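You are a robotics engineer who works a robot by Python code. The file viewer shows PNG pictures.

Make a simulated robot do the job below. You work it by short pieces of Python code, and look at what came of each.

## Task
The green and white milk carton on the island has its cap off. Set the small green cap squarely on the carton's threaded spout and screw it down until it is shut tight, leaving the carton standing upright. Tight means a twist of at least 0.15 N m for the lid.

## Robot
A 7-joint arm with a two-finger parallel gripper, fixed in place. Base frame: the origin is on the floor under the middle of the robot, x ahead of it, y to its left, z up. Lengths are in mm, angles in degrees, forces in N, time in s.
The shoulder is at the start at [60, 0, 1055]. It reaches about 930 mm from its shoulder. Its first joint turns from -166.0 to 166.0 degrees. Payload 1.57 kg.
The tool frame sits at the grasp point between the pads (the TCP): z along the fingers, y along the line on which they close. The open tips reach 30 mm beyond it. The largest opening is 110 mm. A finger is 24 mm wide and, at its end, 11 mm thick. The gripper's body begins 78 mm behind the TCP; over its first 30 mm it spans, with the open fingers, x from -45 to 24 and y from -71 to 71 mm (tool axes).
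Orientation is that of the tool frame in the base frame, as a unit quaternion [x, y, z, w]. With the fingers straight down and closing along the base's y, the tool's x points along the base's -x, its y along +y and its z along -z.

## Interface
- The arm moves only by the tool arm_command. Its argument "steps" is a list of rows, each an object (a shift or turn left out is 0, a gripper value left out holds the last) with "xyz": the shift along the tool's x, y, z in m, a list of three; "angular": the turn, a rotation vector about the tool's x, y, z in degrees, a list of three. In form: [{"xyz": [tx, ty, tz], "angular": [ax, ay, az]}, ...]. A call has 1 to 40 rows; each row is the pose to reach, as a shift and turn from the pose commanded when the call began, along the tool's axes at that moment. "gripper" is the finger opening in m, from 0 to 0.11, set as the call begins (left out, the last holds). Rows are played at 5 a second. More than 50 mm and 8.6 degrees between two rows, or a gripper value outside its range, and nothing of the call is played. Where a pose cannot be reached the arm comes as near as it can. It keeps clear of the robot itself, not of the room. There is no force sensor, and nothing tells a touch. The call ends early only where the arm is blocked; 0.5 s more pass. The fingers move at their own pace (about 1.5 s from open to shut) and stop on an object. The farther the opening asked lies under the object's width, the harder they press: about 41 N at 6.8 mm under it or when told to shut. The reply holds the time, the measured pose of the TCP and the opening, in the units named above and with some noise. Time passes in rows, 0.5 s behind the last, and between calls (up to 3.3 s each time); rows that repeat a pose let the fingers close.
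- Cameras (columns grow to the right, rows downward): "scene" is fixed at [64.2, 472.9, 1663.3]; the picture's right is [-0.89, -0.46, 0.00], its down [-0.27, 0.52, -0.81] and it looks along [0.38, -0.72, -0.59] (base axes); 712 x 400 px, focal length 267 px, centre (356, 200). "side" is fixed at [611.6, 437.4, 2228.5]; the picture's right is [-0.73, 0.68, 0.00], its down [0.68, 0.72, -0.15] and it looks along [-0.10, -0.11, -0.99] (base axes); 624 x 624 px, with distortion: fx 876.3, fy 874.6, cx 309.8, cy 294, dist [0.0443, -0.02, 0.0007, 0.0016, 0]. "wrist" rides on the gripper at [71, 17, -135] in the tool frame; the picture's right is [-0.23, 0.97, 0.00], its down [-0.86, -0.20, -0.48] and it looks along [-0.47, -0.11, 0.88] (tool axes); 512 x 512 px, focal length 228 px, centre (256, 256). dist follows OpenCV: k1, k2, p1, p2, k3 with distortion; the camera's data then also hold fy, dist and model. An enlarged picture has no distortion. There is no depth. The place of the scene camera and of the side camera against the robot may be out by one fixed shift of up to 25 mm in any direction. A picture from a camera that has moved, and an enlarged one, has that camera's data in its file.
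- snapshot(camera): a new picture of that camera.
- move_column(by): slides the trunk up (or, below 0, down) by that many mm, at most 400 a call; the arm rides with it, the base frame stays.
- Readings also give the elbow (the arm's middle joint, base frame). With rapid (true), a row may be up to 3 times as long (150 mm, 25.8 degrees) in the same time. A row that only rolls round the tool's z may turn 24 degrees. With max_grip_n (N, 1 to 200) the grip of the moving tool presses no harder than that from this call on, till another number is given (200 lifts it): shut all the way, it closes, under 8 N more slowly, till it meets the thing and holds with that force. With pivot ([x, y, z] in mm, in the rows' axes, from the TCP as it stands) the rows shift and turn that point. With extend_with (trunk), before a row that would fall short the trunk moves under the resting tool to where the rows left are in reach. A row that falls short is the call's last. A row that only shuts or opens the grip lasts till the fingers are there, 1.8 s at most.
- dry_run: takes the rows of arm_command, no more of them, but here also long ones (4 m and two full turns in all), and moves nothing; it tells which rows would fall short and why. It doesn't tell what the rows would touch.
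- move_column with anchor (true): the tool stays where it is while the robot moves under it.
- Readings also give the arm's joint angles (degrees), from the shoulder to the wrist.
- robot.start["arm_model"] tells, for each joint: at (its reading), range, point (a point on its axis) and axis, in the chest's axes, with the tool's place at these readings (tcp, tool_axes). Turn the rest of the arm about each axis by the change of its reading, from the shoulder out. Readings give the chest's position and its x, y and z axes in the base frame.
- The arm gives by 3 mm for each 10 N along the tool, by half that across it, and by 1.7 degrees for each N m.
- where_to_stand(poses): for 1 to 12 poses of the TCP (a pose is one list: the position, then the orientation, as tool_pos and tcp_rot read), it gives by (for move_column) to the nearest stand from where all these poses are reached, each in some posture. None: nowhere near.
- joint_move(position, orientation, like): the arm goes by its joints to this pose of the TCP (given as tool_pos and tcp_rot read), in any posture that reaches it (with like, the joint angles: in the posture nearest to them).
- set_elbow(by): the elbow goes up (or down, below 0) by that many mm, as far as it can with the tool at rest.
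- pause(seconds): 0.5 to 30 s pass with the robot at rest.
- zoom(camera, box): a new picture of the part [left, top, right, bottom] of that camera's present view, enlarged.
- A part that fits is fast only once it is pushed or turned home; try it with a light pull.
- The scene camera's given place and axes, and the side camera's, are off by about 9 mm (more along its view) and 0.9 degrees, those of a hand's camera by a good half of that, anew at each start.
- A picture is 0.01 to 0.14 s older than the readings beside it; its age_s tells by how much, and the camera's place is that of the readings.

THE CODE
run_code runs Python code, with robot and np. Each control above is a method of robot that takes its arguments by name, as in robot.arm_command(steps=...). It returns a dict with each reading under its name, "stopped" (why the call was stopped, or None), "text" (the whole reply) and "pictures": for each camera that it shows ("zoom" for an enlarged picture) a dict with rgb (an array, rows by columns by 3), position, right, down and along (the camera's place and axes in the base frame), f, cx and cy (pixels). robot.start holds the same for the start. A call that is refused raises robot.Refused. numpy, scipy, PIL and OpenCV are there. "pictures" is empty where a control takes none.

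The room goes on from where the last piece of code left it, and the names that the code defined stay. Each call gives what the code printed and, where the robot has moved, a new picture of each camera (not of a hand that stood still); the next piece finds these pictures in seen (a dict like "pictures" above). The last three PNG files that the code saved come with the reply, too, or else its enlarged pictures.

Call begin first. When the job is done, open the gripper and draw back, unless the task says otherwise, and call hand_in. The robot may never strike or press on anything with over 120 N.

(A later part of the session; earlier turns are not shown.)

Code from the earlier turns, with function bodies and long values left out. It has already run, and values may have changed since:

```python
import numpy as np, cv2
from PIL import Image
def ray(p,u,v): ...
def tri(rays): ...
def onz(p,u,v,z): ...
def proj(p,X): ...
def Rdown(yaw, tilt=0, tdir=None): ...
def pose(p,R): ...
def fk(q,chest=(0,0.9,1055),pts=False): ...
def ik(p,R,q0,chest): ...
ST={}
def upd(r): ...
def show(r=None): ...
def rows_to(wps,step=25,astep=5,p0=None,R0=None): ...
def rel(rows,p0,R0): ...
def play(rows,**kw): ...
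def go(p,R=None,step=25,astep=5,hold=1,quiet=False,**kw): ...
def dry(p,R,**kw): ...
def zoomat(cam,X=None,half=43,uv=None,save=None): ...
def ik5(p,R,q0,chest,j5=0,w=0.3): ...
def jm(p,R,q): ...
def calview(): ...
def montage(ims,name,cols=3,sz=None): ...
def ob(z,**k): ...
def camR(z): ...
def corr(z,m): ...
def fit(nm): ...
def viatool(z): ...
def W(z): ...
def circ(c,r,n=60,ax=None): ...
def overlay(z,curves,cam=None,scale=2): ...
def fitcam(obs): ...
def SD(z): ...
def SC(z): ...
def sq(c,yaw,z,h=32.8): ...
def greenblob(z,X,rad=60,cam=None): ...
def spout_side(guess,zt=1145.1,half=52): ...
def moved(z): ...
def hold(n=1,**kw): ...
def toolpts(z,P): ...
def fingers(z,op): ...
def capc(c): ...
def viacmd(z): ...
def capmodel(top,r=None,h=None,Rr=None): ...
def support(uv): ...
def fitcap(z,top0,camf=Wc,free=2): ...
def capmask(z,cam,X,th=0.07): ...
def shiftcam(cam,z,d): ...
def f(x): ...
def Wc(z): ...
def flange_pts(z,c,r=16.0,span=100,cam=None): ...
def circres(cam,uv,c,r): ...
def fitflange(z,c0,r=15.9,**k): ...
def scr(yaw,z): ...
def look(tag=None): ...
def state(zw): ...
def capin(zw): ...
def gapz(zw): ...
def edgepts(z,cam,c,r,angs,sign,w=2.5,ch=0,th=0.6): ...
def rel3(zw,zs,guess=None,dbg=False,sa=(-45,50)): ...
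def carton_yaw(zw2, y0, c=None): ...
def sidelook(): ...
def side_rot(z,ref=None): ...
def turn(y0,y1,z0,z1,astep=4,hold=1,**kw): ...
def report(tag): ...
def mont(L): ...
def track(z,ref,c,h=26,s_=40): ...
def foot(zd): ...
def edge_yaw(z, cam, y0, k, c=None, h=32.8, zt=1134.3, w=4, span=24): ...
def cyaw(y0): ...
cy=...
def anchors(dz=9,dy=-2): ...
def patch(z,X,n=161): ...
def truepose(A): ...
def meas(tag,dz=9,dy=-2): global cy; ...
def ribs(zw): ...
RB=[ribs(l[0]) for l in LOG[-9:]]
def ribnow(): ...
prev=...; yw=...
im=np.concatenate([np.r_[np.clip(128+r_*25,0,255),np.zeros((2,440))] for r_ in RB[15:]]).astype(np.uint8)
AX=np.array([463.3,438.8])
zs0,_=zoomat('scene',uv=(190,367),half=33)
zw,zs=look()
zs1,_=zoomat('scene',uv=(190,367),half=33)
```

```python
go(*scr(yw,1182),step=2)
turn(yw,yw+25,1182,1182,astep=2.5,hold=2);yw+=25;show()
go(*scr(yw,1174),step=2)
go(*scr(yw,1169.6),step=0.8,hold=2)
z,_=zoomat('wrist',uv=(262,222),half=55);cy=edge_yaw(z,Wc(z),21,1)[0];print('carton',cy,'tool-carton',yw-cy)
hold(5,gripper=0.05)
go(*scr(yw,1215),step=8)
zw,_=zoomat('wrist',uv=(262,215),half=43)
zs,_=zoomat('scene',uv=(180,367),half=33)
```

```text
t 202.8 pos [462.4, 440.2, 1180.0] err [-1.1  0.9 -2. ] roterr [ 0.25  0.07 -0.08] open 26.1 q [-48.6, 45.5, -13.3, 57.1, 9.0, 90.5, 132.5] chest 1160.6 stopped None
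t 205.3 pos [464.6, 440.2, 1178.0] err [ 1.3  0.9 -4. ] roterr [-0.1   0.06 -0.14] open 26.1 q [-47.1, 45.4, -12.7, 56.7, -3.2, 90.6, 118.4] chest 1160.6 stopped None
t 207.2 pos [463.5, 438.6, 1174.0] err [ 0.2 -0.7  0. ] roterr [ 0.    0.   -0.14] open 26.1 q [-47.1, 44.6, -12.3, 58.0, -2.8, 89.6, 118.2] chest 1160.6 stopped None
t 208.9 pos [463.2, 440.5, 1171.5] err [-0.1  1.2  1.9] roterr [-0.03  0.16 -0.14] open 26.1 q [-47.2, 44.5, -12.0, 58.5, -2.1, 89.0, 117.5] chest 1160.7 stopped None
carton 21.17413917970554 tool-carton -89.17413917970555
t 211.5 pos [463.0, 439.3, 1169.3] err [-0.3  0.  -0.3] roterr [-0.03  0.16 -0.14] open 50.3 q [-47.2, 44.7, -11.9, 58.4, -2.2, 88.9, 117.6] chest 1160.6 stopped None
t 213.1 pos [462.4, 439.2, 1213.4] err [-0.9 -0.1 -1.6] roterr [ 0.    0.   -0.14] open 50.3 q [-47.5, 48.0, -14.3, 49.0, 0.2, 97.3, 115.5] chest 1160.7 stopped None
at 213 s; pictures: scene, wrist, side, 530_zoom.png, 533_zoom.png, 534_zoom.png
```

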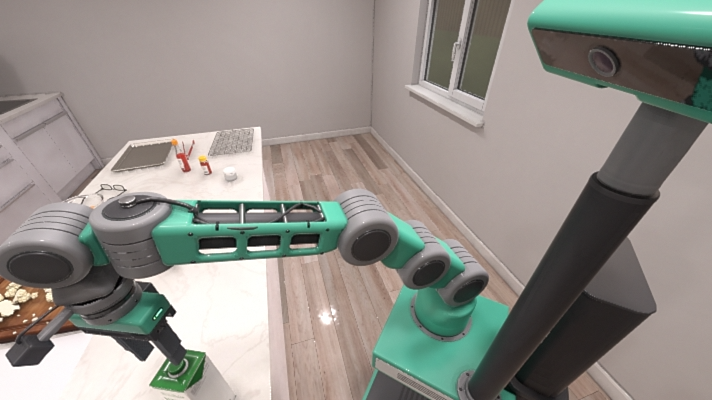

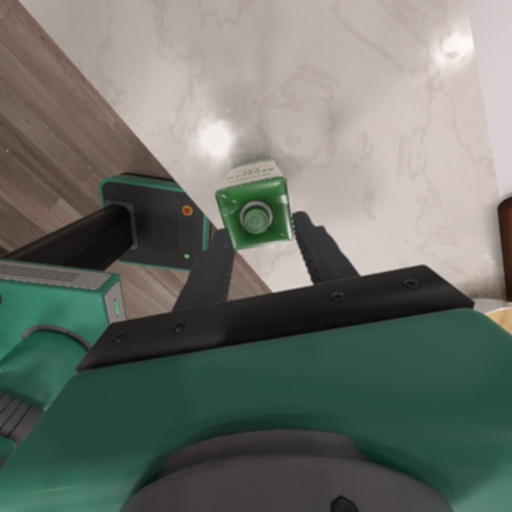

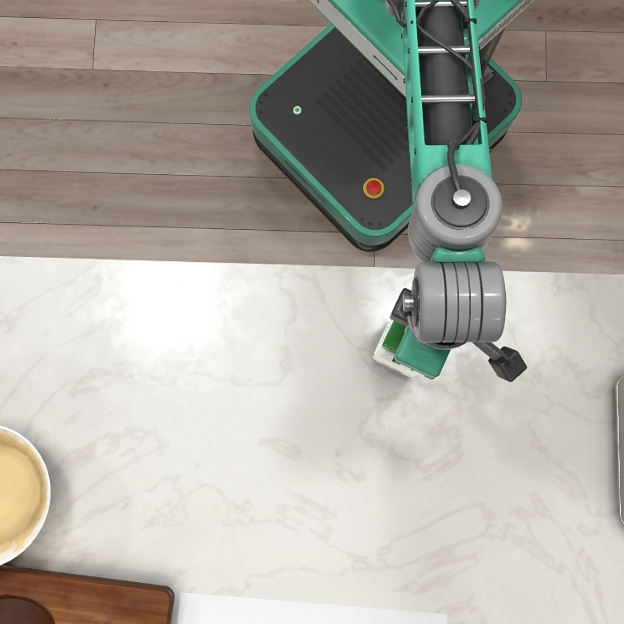

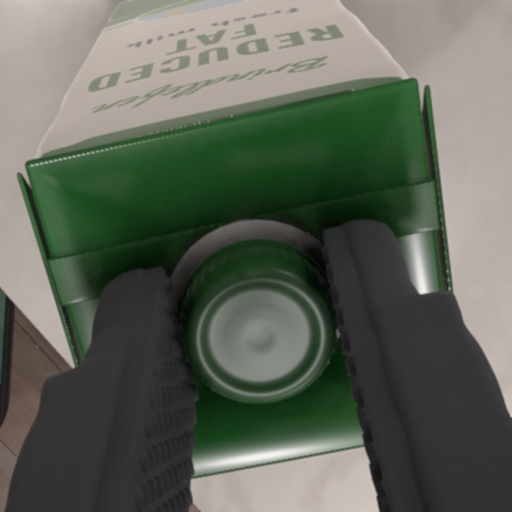

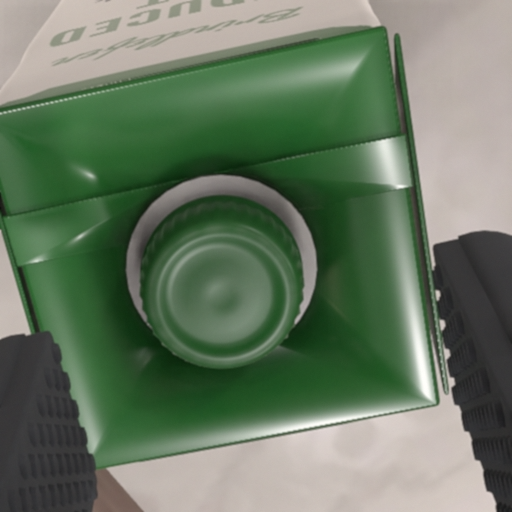

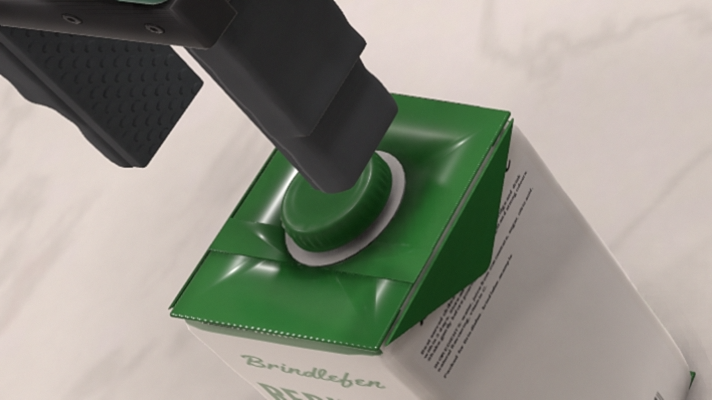

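```python
go((440,410,1235),Rdown(yw),step=15)
go((385,385,1245),Rdown(21,10),step=15,astep=7,gripper=0.11)
go((350,390,1200),Rdown(21,55),step=15)
z=spout_side(AX);w=SD(z)
Image.fromarray(overlay(z,[sq((463,441),21.2,1134)],cam=w,scale=1)).save('m1.png')
zw,_=zoomat('wrist',X=(463,441,1134),half=55)
Image.fromarray(overlay(zw,[sq((463,441),21.2,1134)],cam=Wc(zw),scale=1)).save('m2.png')
```

```text
t 214.3 pos [439.5, 409.4, 1234.8] err [-0.5 -0.6 -0.2] roterr [ 0.    0.   -0.14] open 50.3 q [-47.2, 37.4, -13.3, 61.5, 0.4, 94.5, 115.1] chest 1159.7 stopped None
t 217.6 pos [383.9, 385.8, 1245.3] err [-1.1  0.8  0.3] roterr [-0.23  0.03  0.04] open 110.0 q [-42.9, 28.8, -5.3, 57.0, -84.8, 93.7, 106.3] chest 1133.0 stopped None
t 219.9 pos [375.4, 386.5, 1232.4] err [25.4 -3.5 32.4] roterr [-11.82  30.87   0.03] open 110.0 q [-46.4, -3.8, 70.0, 3.0, -84.9, 99.2, 108.6] chest 1132.9 stopped None
at 220 s; pictures: scene, wrist, side, m1.png, m2.png
```

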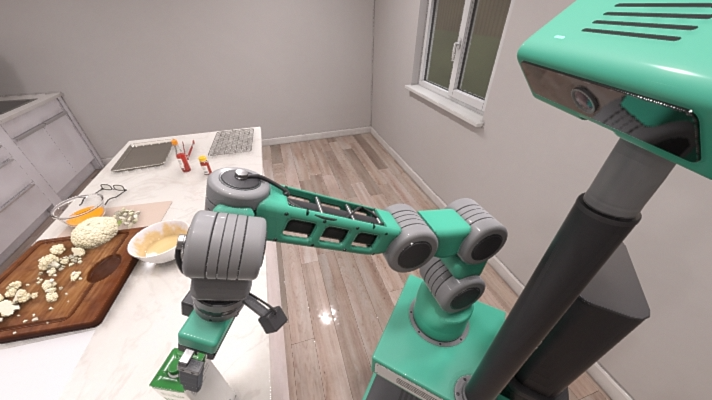

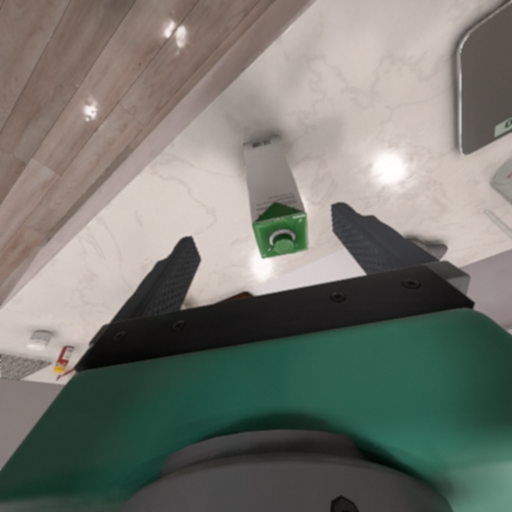

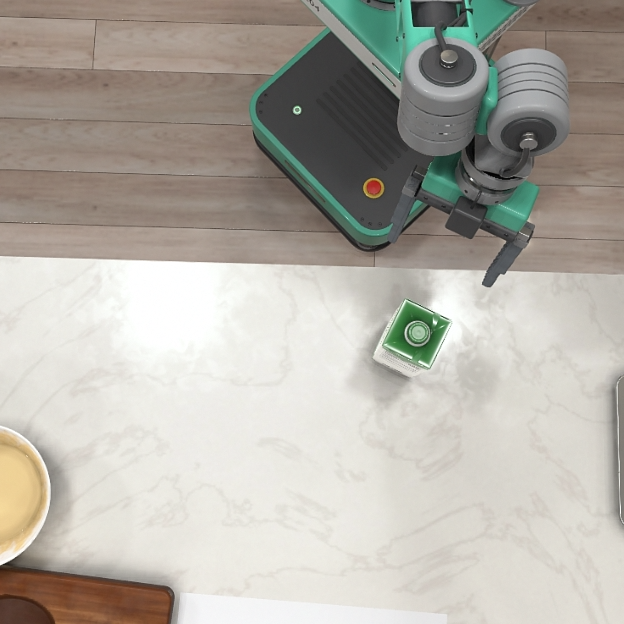

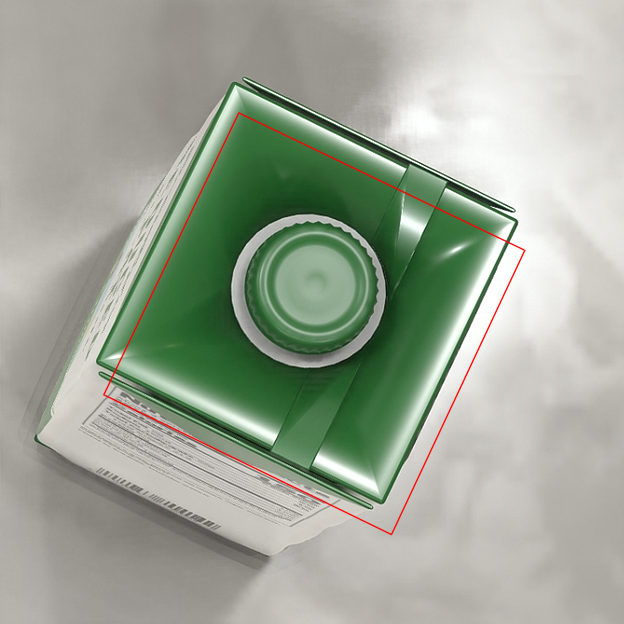

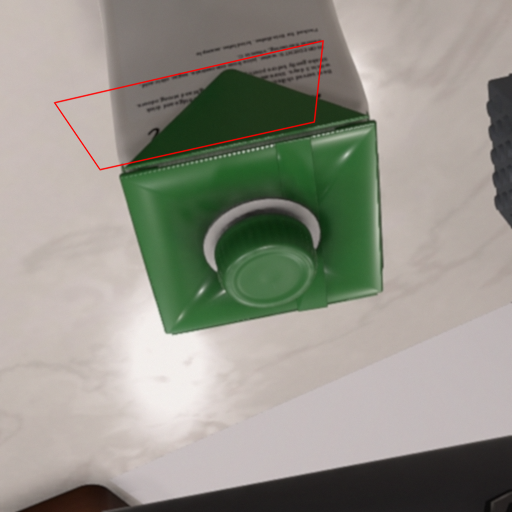

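```python
cs_=[onz(w,*uv,1134) for uv in((236,83),(98,364),(385,503),(518,221))];CC=np.mean(cs_,0);print(CC)
e=cs_[1]-cs_[0]+cs_[2]-cs_[3];CY=np.degrees(np.arctan2(e[1],e[0]));print(CY)
r=upd(robot.move_column(by=45));print(r['text'])
pj=np.array([370,375,1270.]);Rj=Rdown(21,45)
q,e=ik5(pj,Rj,[-65,-20,45,85,35,25,20],r['chest position'],w=0.0);print(q,e)
for t in np.linspace(0,1,11):
    p,R=fk(ST['q']+(q-ST['q'])*t,r['chest position'])
    pts=p+R.apply([[0,66,30],[0,-66,30],[90,17,-120]]);print(np.round(p),np.round(pts[:,2].min()))
```

```text
[ 459.454  435.798 1134.   ]
20.88449501385228
clock: 221.1
tool_pos: [374.0, 386.8, 1278.1]
tcp_rot: [-0.179, 0.965, 0.034, 0.186]
opening: 110.0
joint angles: [-46.4, -3.7, 69.0, 3.8, -83.9, 99.2, 107.6]
elbow: [161.4, 106.0, 1364.0]
trunk travel left (down, up): [-585.0, 5.0]
chest position: [0.9, 0.2, 1174.6]
chest axes: [[1.0, 0.0, 0.0], [0.0, 1.0, -0.0001], [0.0, 0.0001, 1.0]]
[-74.606 -38.932  62.649  69.613  51.074  42.968   3.651] 0.0013040106252054469
[ 376.  387. 1279.] 1251.0
[ 342.  415. 1277.] 1243.0
[ 315.  443. 1279.] 1239.0
[ 298.  468. 1281.] 1236.0
[ 290.  486. 1283.] 1234.0
[ 291.  497. 1283.] 1233.0
[ 301.  498. 1281.] 1232.0
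[ 316.  486. 1278.] 1231.0
[ 334.  462. 1274.] 1232.0
[ 353.  424. 1270.] 1238.0
[ 370.  375. 1270.] 1249.0
at 221 s; pictures: scene, wrist, side
```

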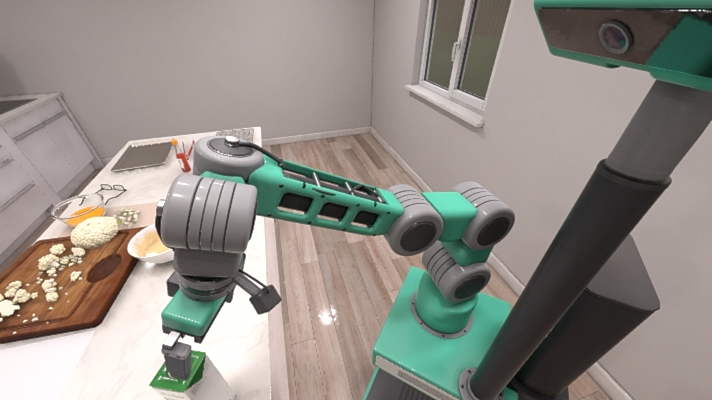

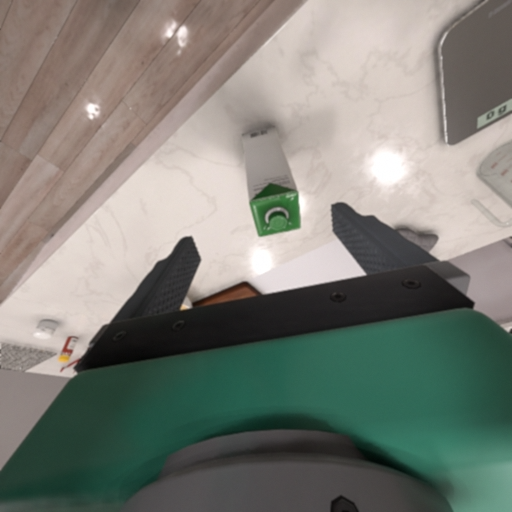

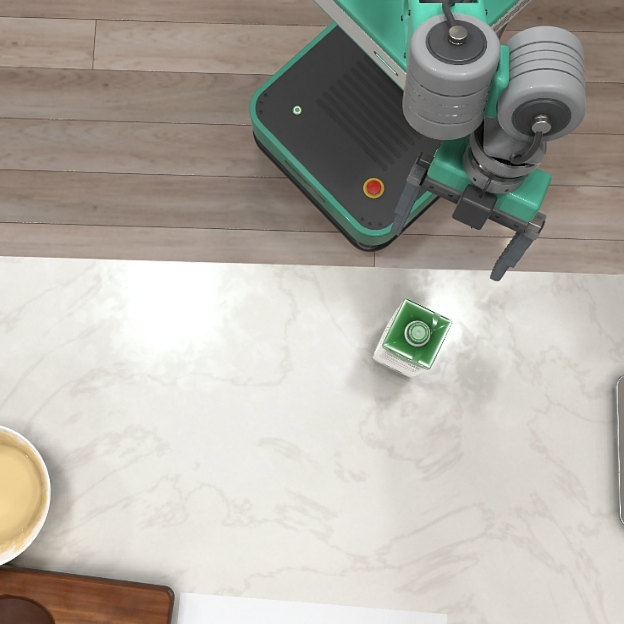

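```python
jm(pj,Rj,q)
Rg=Rdown(CY,55);PG=np.array([CC[0],CC[1],1082.])
pre=PG-Rg.apply([0,0,125])
t=dry(pre,Rg);print(t)
if t.startswith('every'):
    go(pre,Rg,step=15,hold=2)
    zw,_=zoomat('wrist',uv=(265,230),half=60)
    Image.fromarray(overlay(zw,[sq(CC,CY,1134)],cam=Wc(zw),scale=1)).save('m2.png')
```

```text
t 224.4 pos [369.1, 374.2, 1269.1] err [-0.9 -0.8 -0.9] roterr [-0.05  0.    0.19] open 110.0 q [-74.2, -40.6, 65.2, 69.8, 49.8, 42.3, 4.8] chest 1184.8 stopped None
every row is in reach
t 227.4 pos [364.6, 400.0, 1154.7] err [0.8 0.7 1. ] roterr [-0.04  0.04 -0.12] open 110.0 q [-79.7, -42.4, 78.5, 78.8, 48.3, 20.1, 22.6] chest 1184.8 stopped None
at 227 s; pictures: scene, wrist, side, m2.png
```

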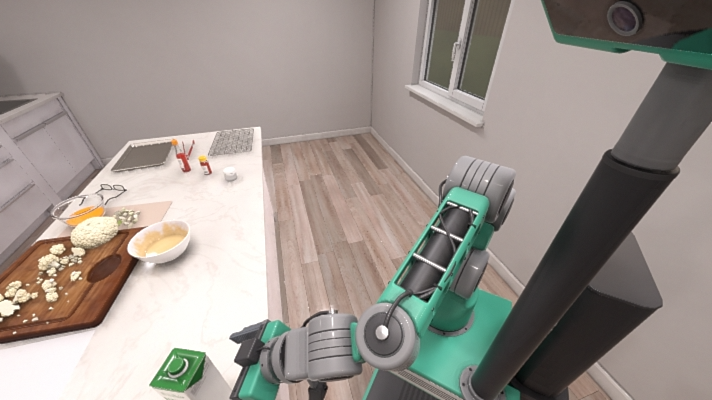

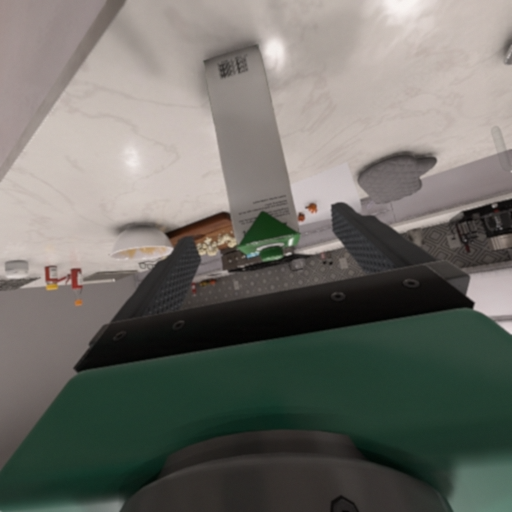

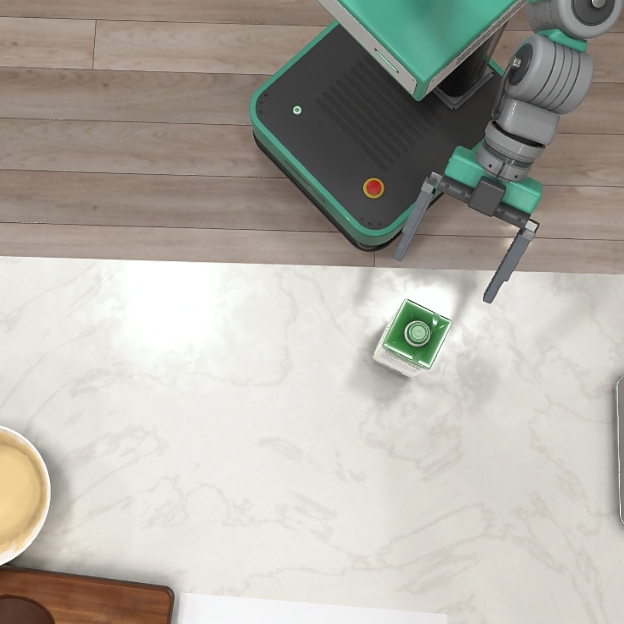

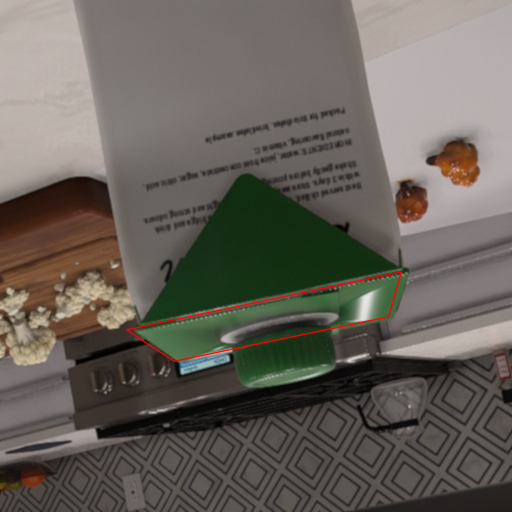

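```python
ref=spout_side(PG);ok=True
for dd in (95,65,35,4):
    go(PG-Rg.apply([0,0,dd]),Rg,step=10)
    z=spout_side(PG);c=moved(z);print(dd,c)
    if c<0.85: ok=False;break
if ok:
    hold(4,gripper=0.082)
    hold(8,gripper=0.0,max_grip_n=18)
    PGH=ST['pc'].copy()
    go(PGH+[0,0,14],step=3,hold=2)
    DEST=np.array([630.,484.]);Rg2=Rdown(14,55)
    pT=np.r_[DEST,1082.]-Rg2.apply([0,0,4])+[0,0,14]
    print(dry(pT,Rg2))
    zf,_=zoomat('wrist',uv=(230,45),half=70)
```

```text
t 228.6 pos [386.8, 407.8, 1137.9] err [ 0.1 -0.3  1.4] roterr [-0.09  0.03 -0.28] open 110.0 q [-75.9, -38.0, 79.4, 75.6, 44.7, 17.5, 23.0] chest 1184.8 stopped None
95 0.9996449557250867
t 229.6 pos [410.4, 417.0, 1118.7] err [ 0.7  0.2 -0.6] roterr [-0.09  0.03 -0.28] open 110.0 q [-72.4, -33.2, 79.7, 71.7, 41.7, 15.5, 22.6] chest 1180.0 stopped None
65 0.9996165265856991
t 231.2 pos [432.2, 426.3, 1103.2] err [-0.5  0.7  1.1] roterr [-0.04  0.04 -0.12] open 110.0 q [-69.2, -27.7, 79.9, 67.7, 38.9, 13.2, 22.6] chest 1180.1 stopped None
35 0.9996086258254082
t 232.5 pos [456.2, 434.3, 1084.3] err [-0.2 -0.3  0. ] roterr [-0.09  0.03 -0.28] open 110.0 q [-66.2, -21.3, 79.5, 63.1, 36.4, 11.2, 22.2] chest 1180.1 stopped None
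4 0.9988665926357363
t 234.3 pos [456.0, 434.7, 1083.9] err [-0.4  0.1 -0.4] roterr [-0.09  0.03 -0.28] open 81.9 q [-66.2, -21.3, 79.5, 63.0, 36.4, 11.2, 22.2] chest 1180.1 stopped None
t 237.1 pos [456.4, 436.4, 1084.3] err [0.  1.8 0. ] roterr [ 0.14  0.18 -0.01] open 67.3 q [-66.2, -21.3, 79.5, 63.0, 36.4, 11.1, 22.3] chest 1180.1 stopped None
t 238.9 pos [456.0, 433.6, 1097.3] err [-0.4 -1.  -1. ] roterr [-0.16  0.12 -0.17] open 67.2 q [-66.3, -22.3, 78.5, 63.5, 36.7, 12.6, 21.1] chest 1180.1 stopped None
every row is in reach
at 239 s; pictures: scene, wrist, side, 561_zoom.png, 564_zoom.png, 569_zoom.png
```

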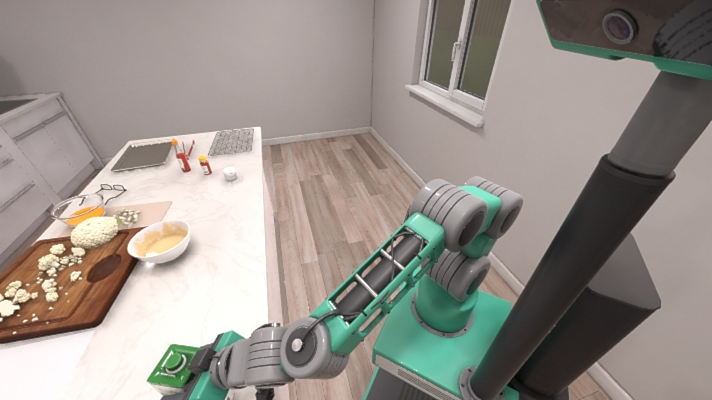

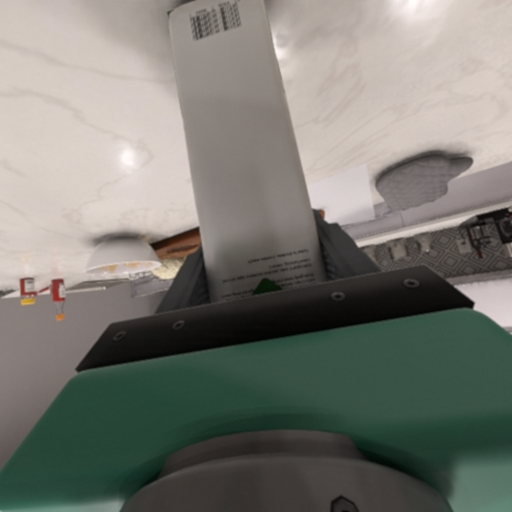

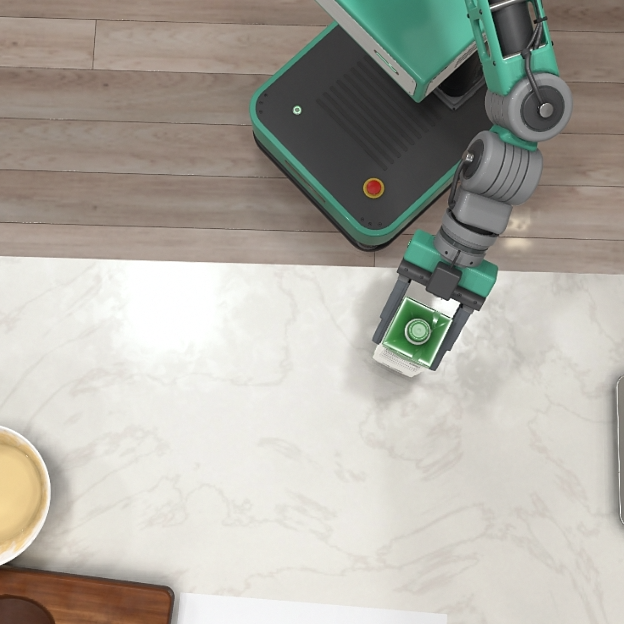

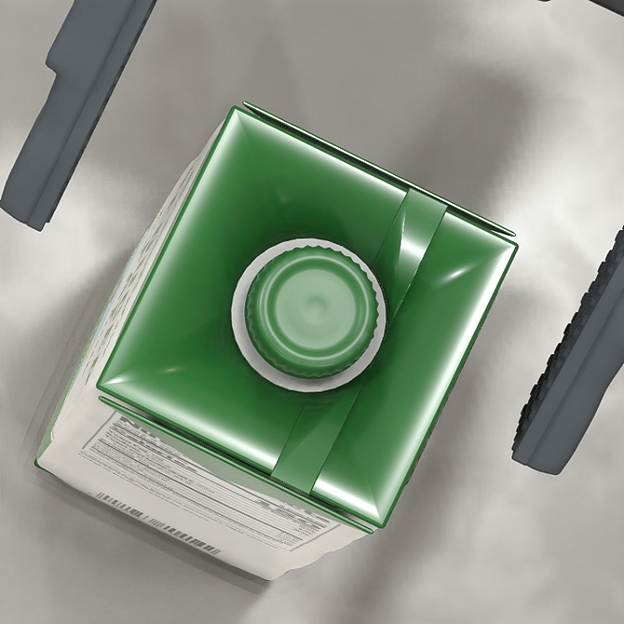

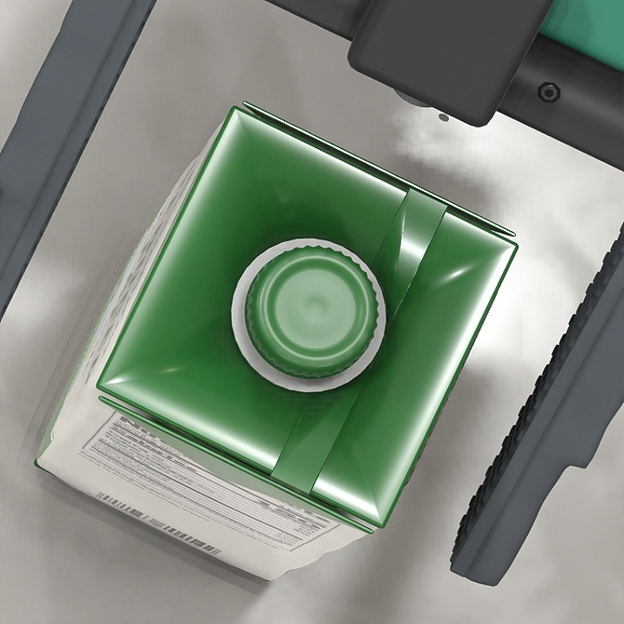

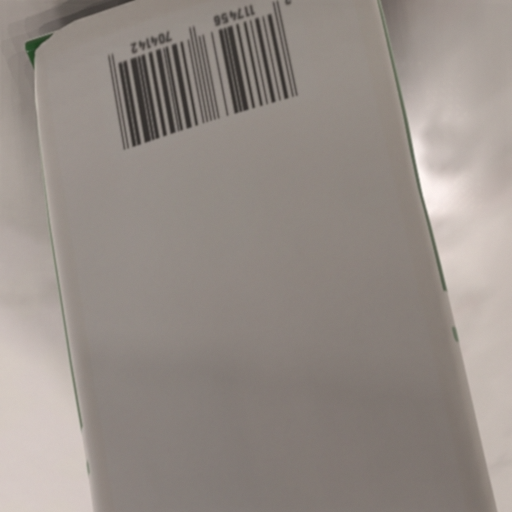

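```python
r=go(pT,Rg2,step=7,hold=2)
if np.linalg.norm(ST['p']-pT)<5:
    go(pT+[0,0,-11],step=3)
    go(pT+[0,0,-14.5],step=1,hold=2)
    hold(5,gripper=0.075)
    hold(5,gripper=0.11)
    go(ST['pc']-Rg2.apply([0,0,120]),step=12)
    go(ST['pc']+[-40,-30,40],step=15,hold=2)
    z=spout_side(DEST);w=SD(z)
    zs,_=zoomat('scene',uv=(115,350),half=45)
    zw,_=zoomat('wrist',X=(DEST[0],DEST[1],1140),half=43)
```

```text
t 245.1 pos [627.4, 483.5, 1098.0] err [ 0.6  0.3 -0.3] roterr [ 0.05 -0.19  0.12] open 67.2 q [-53.7, 22.6, 54.8, 31.3, 33.7, 19.7, 12.5] chest 1173.7 stopped None
t 246.3 pos [626.6, 482.9, 1087.2] err [-0.2 -0.3 -0.1] roterr [-0.03  0.01  0.24] open 67.2 q [-53.6, 23.0, 55.3, 31.5, 33.4, 18.8, 13.1] chest 1173.7 stopped None
t 247.6 pos [627.3, 483.5, 1085.2] err [0.5 0.3 1.4] roterr [-0.04 -0.25  0.08] open 67.2 q [-53.7, 23.1, 55.5, 31.6, 33.4, 18.4, 13.3] chest 1173.7 stopped None
t 249.2 pos [627.1, 483.6, 1083.1] err [ 0.3  0.4 -0.7] roterr [-0.04 -0.25  0.08] open 75.1 q [-53.6, 23.2, 55.5, 31.5, 33.4, 18.4, 13.3] chest 1174.1 stopped None
t 251.8 pos [627.1, 483.8, 1082.8] err [ 0.3  0.6 -1. ] roterr [-0.04 -0.25  0.08] open 109.9 q [-53.6, 23.3, 55.4, 31.5, 33.4, 18.4, 13.3] chest 1174.1 stopped None
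t 254.2 pos [531.3, 459.4, 1151.3] err [-0.1 -0.  -1.3] roterr [ 0.02 -0.35  0.23] open 109.9 q [-61.8, -2.5, 64.0, 47.8, 40.5, 20.7, 15.1] chest 1174.1 stopped None
t 255.8 pos [491.0, 429.3, 1192.9] err [-0.4 -0.1  0.3] roterr [-0.1  -0.26  0.18] open 109.9 q [-64.9, -16.0, 65.8, 57.0, 43.9, 23.3, 14.0] chest 1174.1 stopped None
at 256 s; pictures: scene, wrist, side, 579_zoom.png, 580_zoom.png, 582_zoom.png
```

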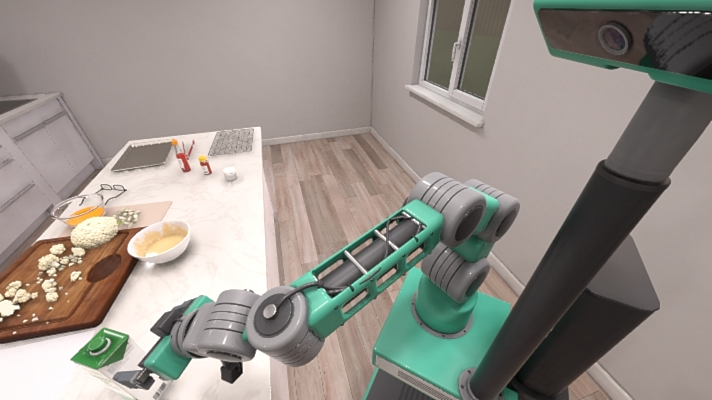

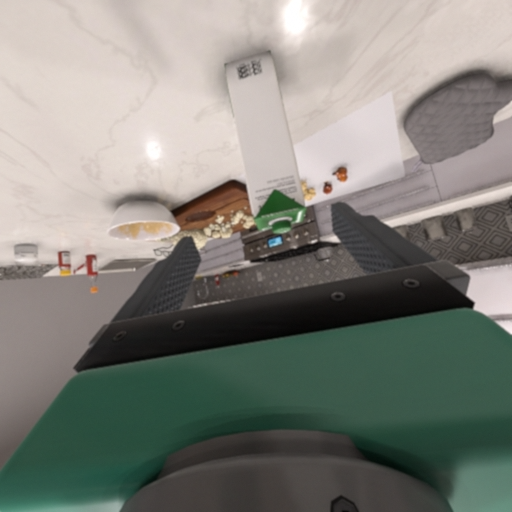

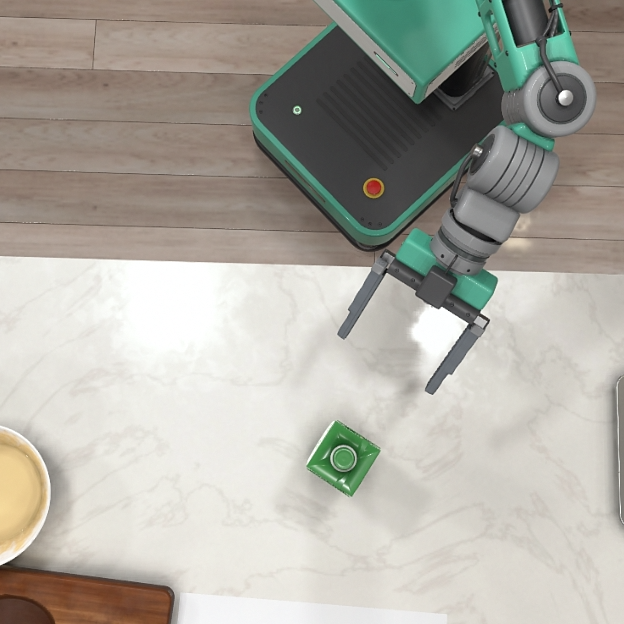

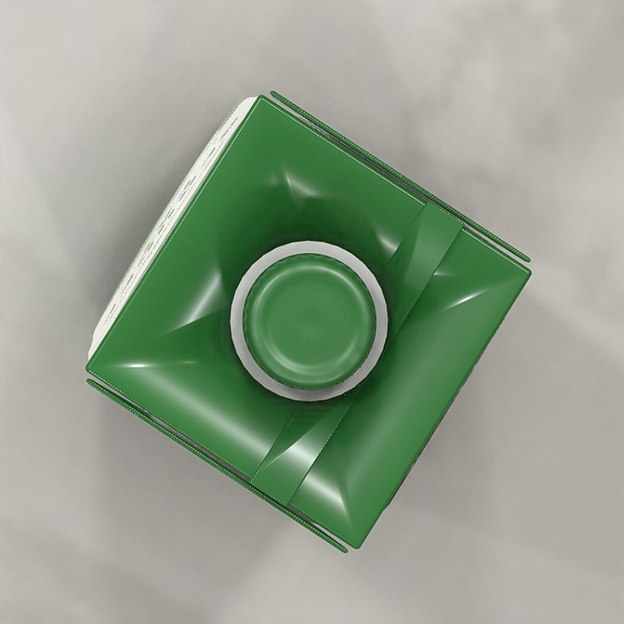

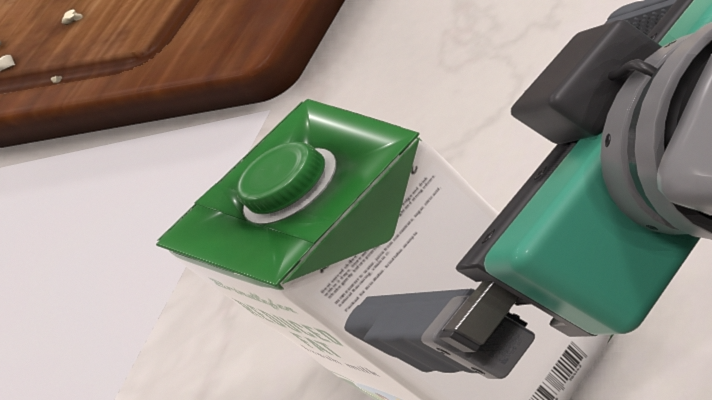

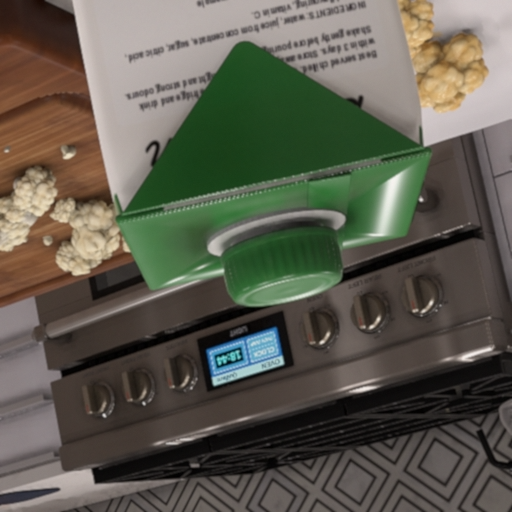

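Request:
hand_in()

```text
Handed in.
```

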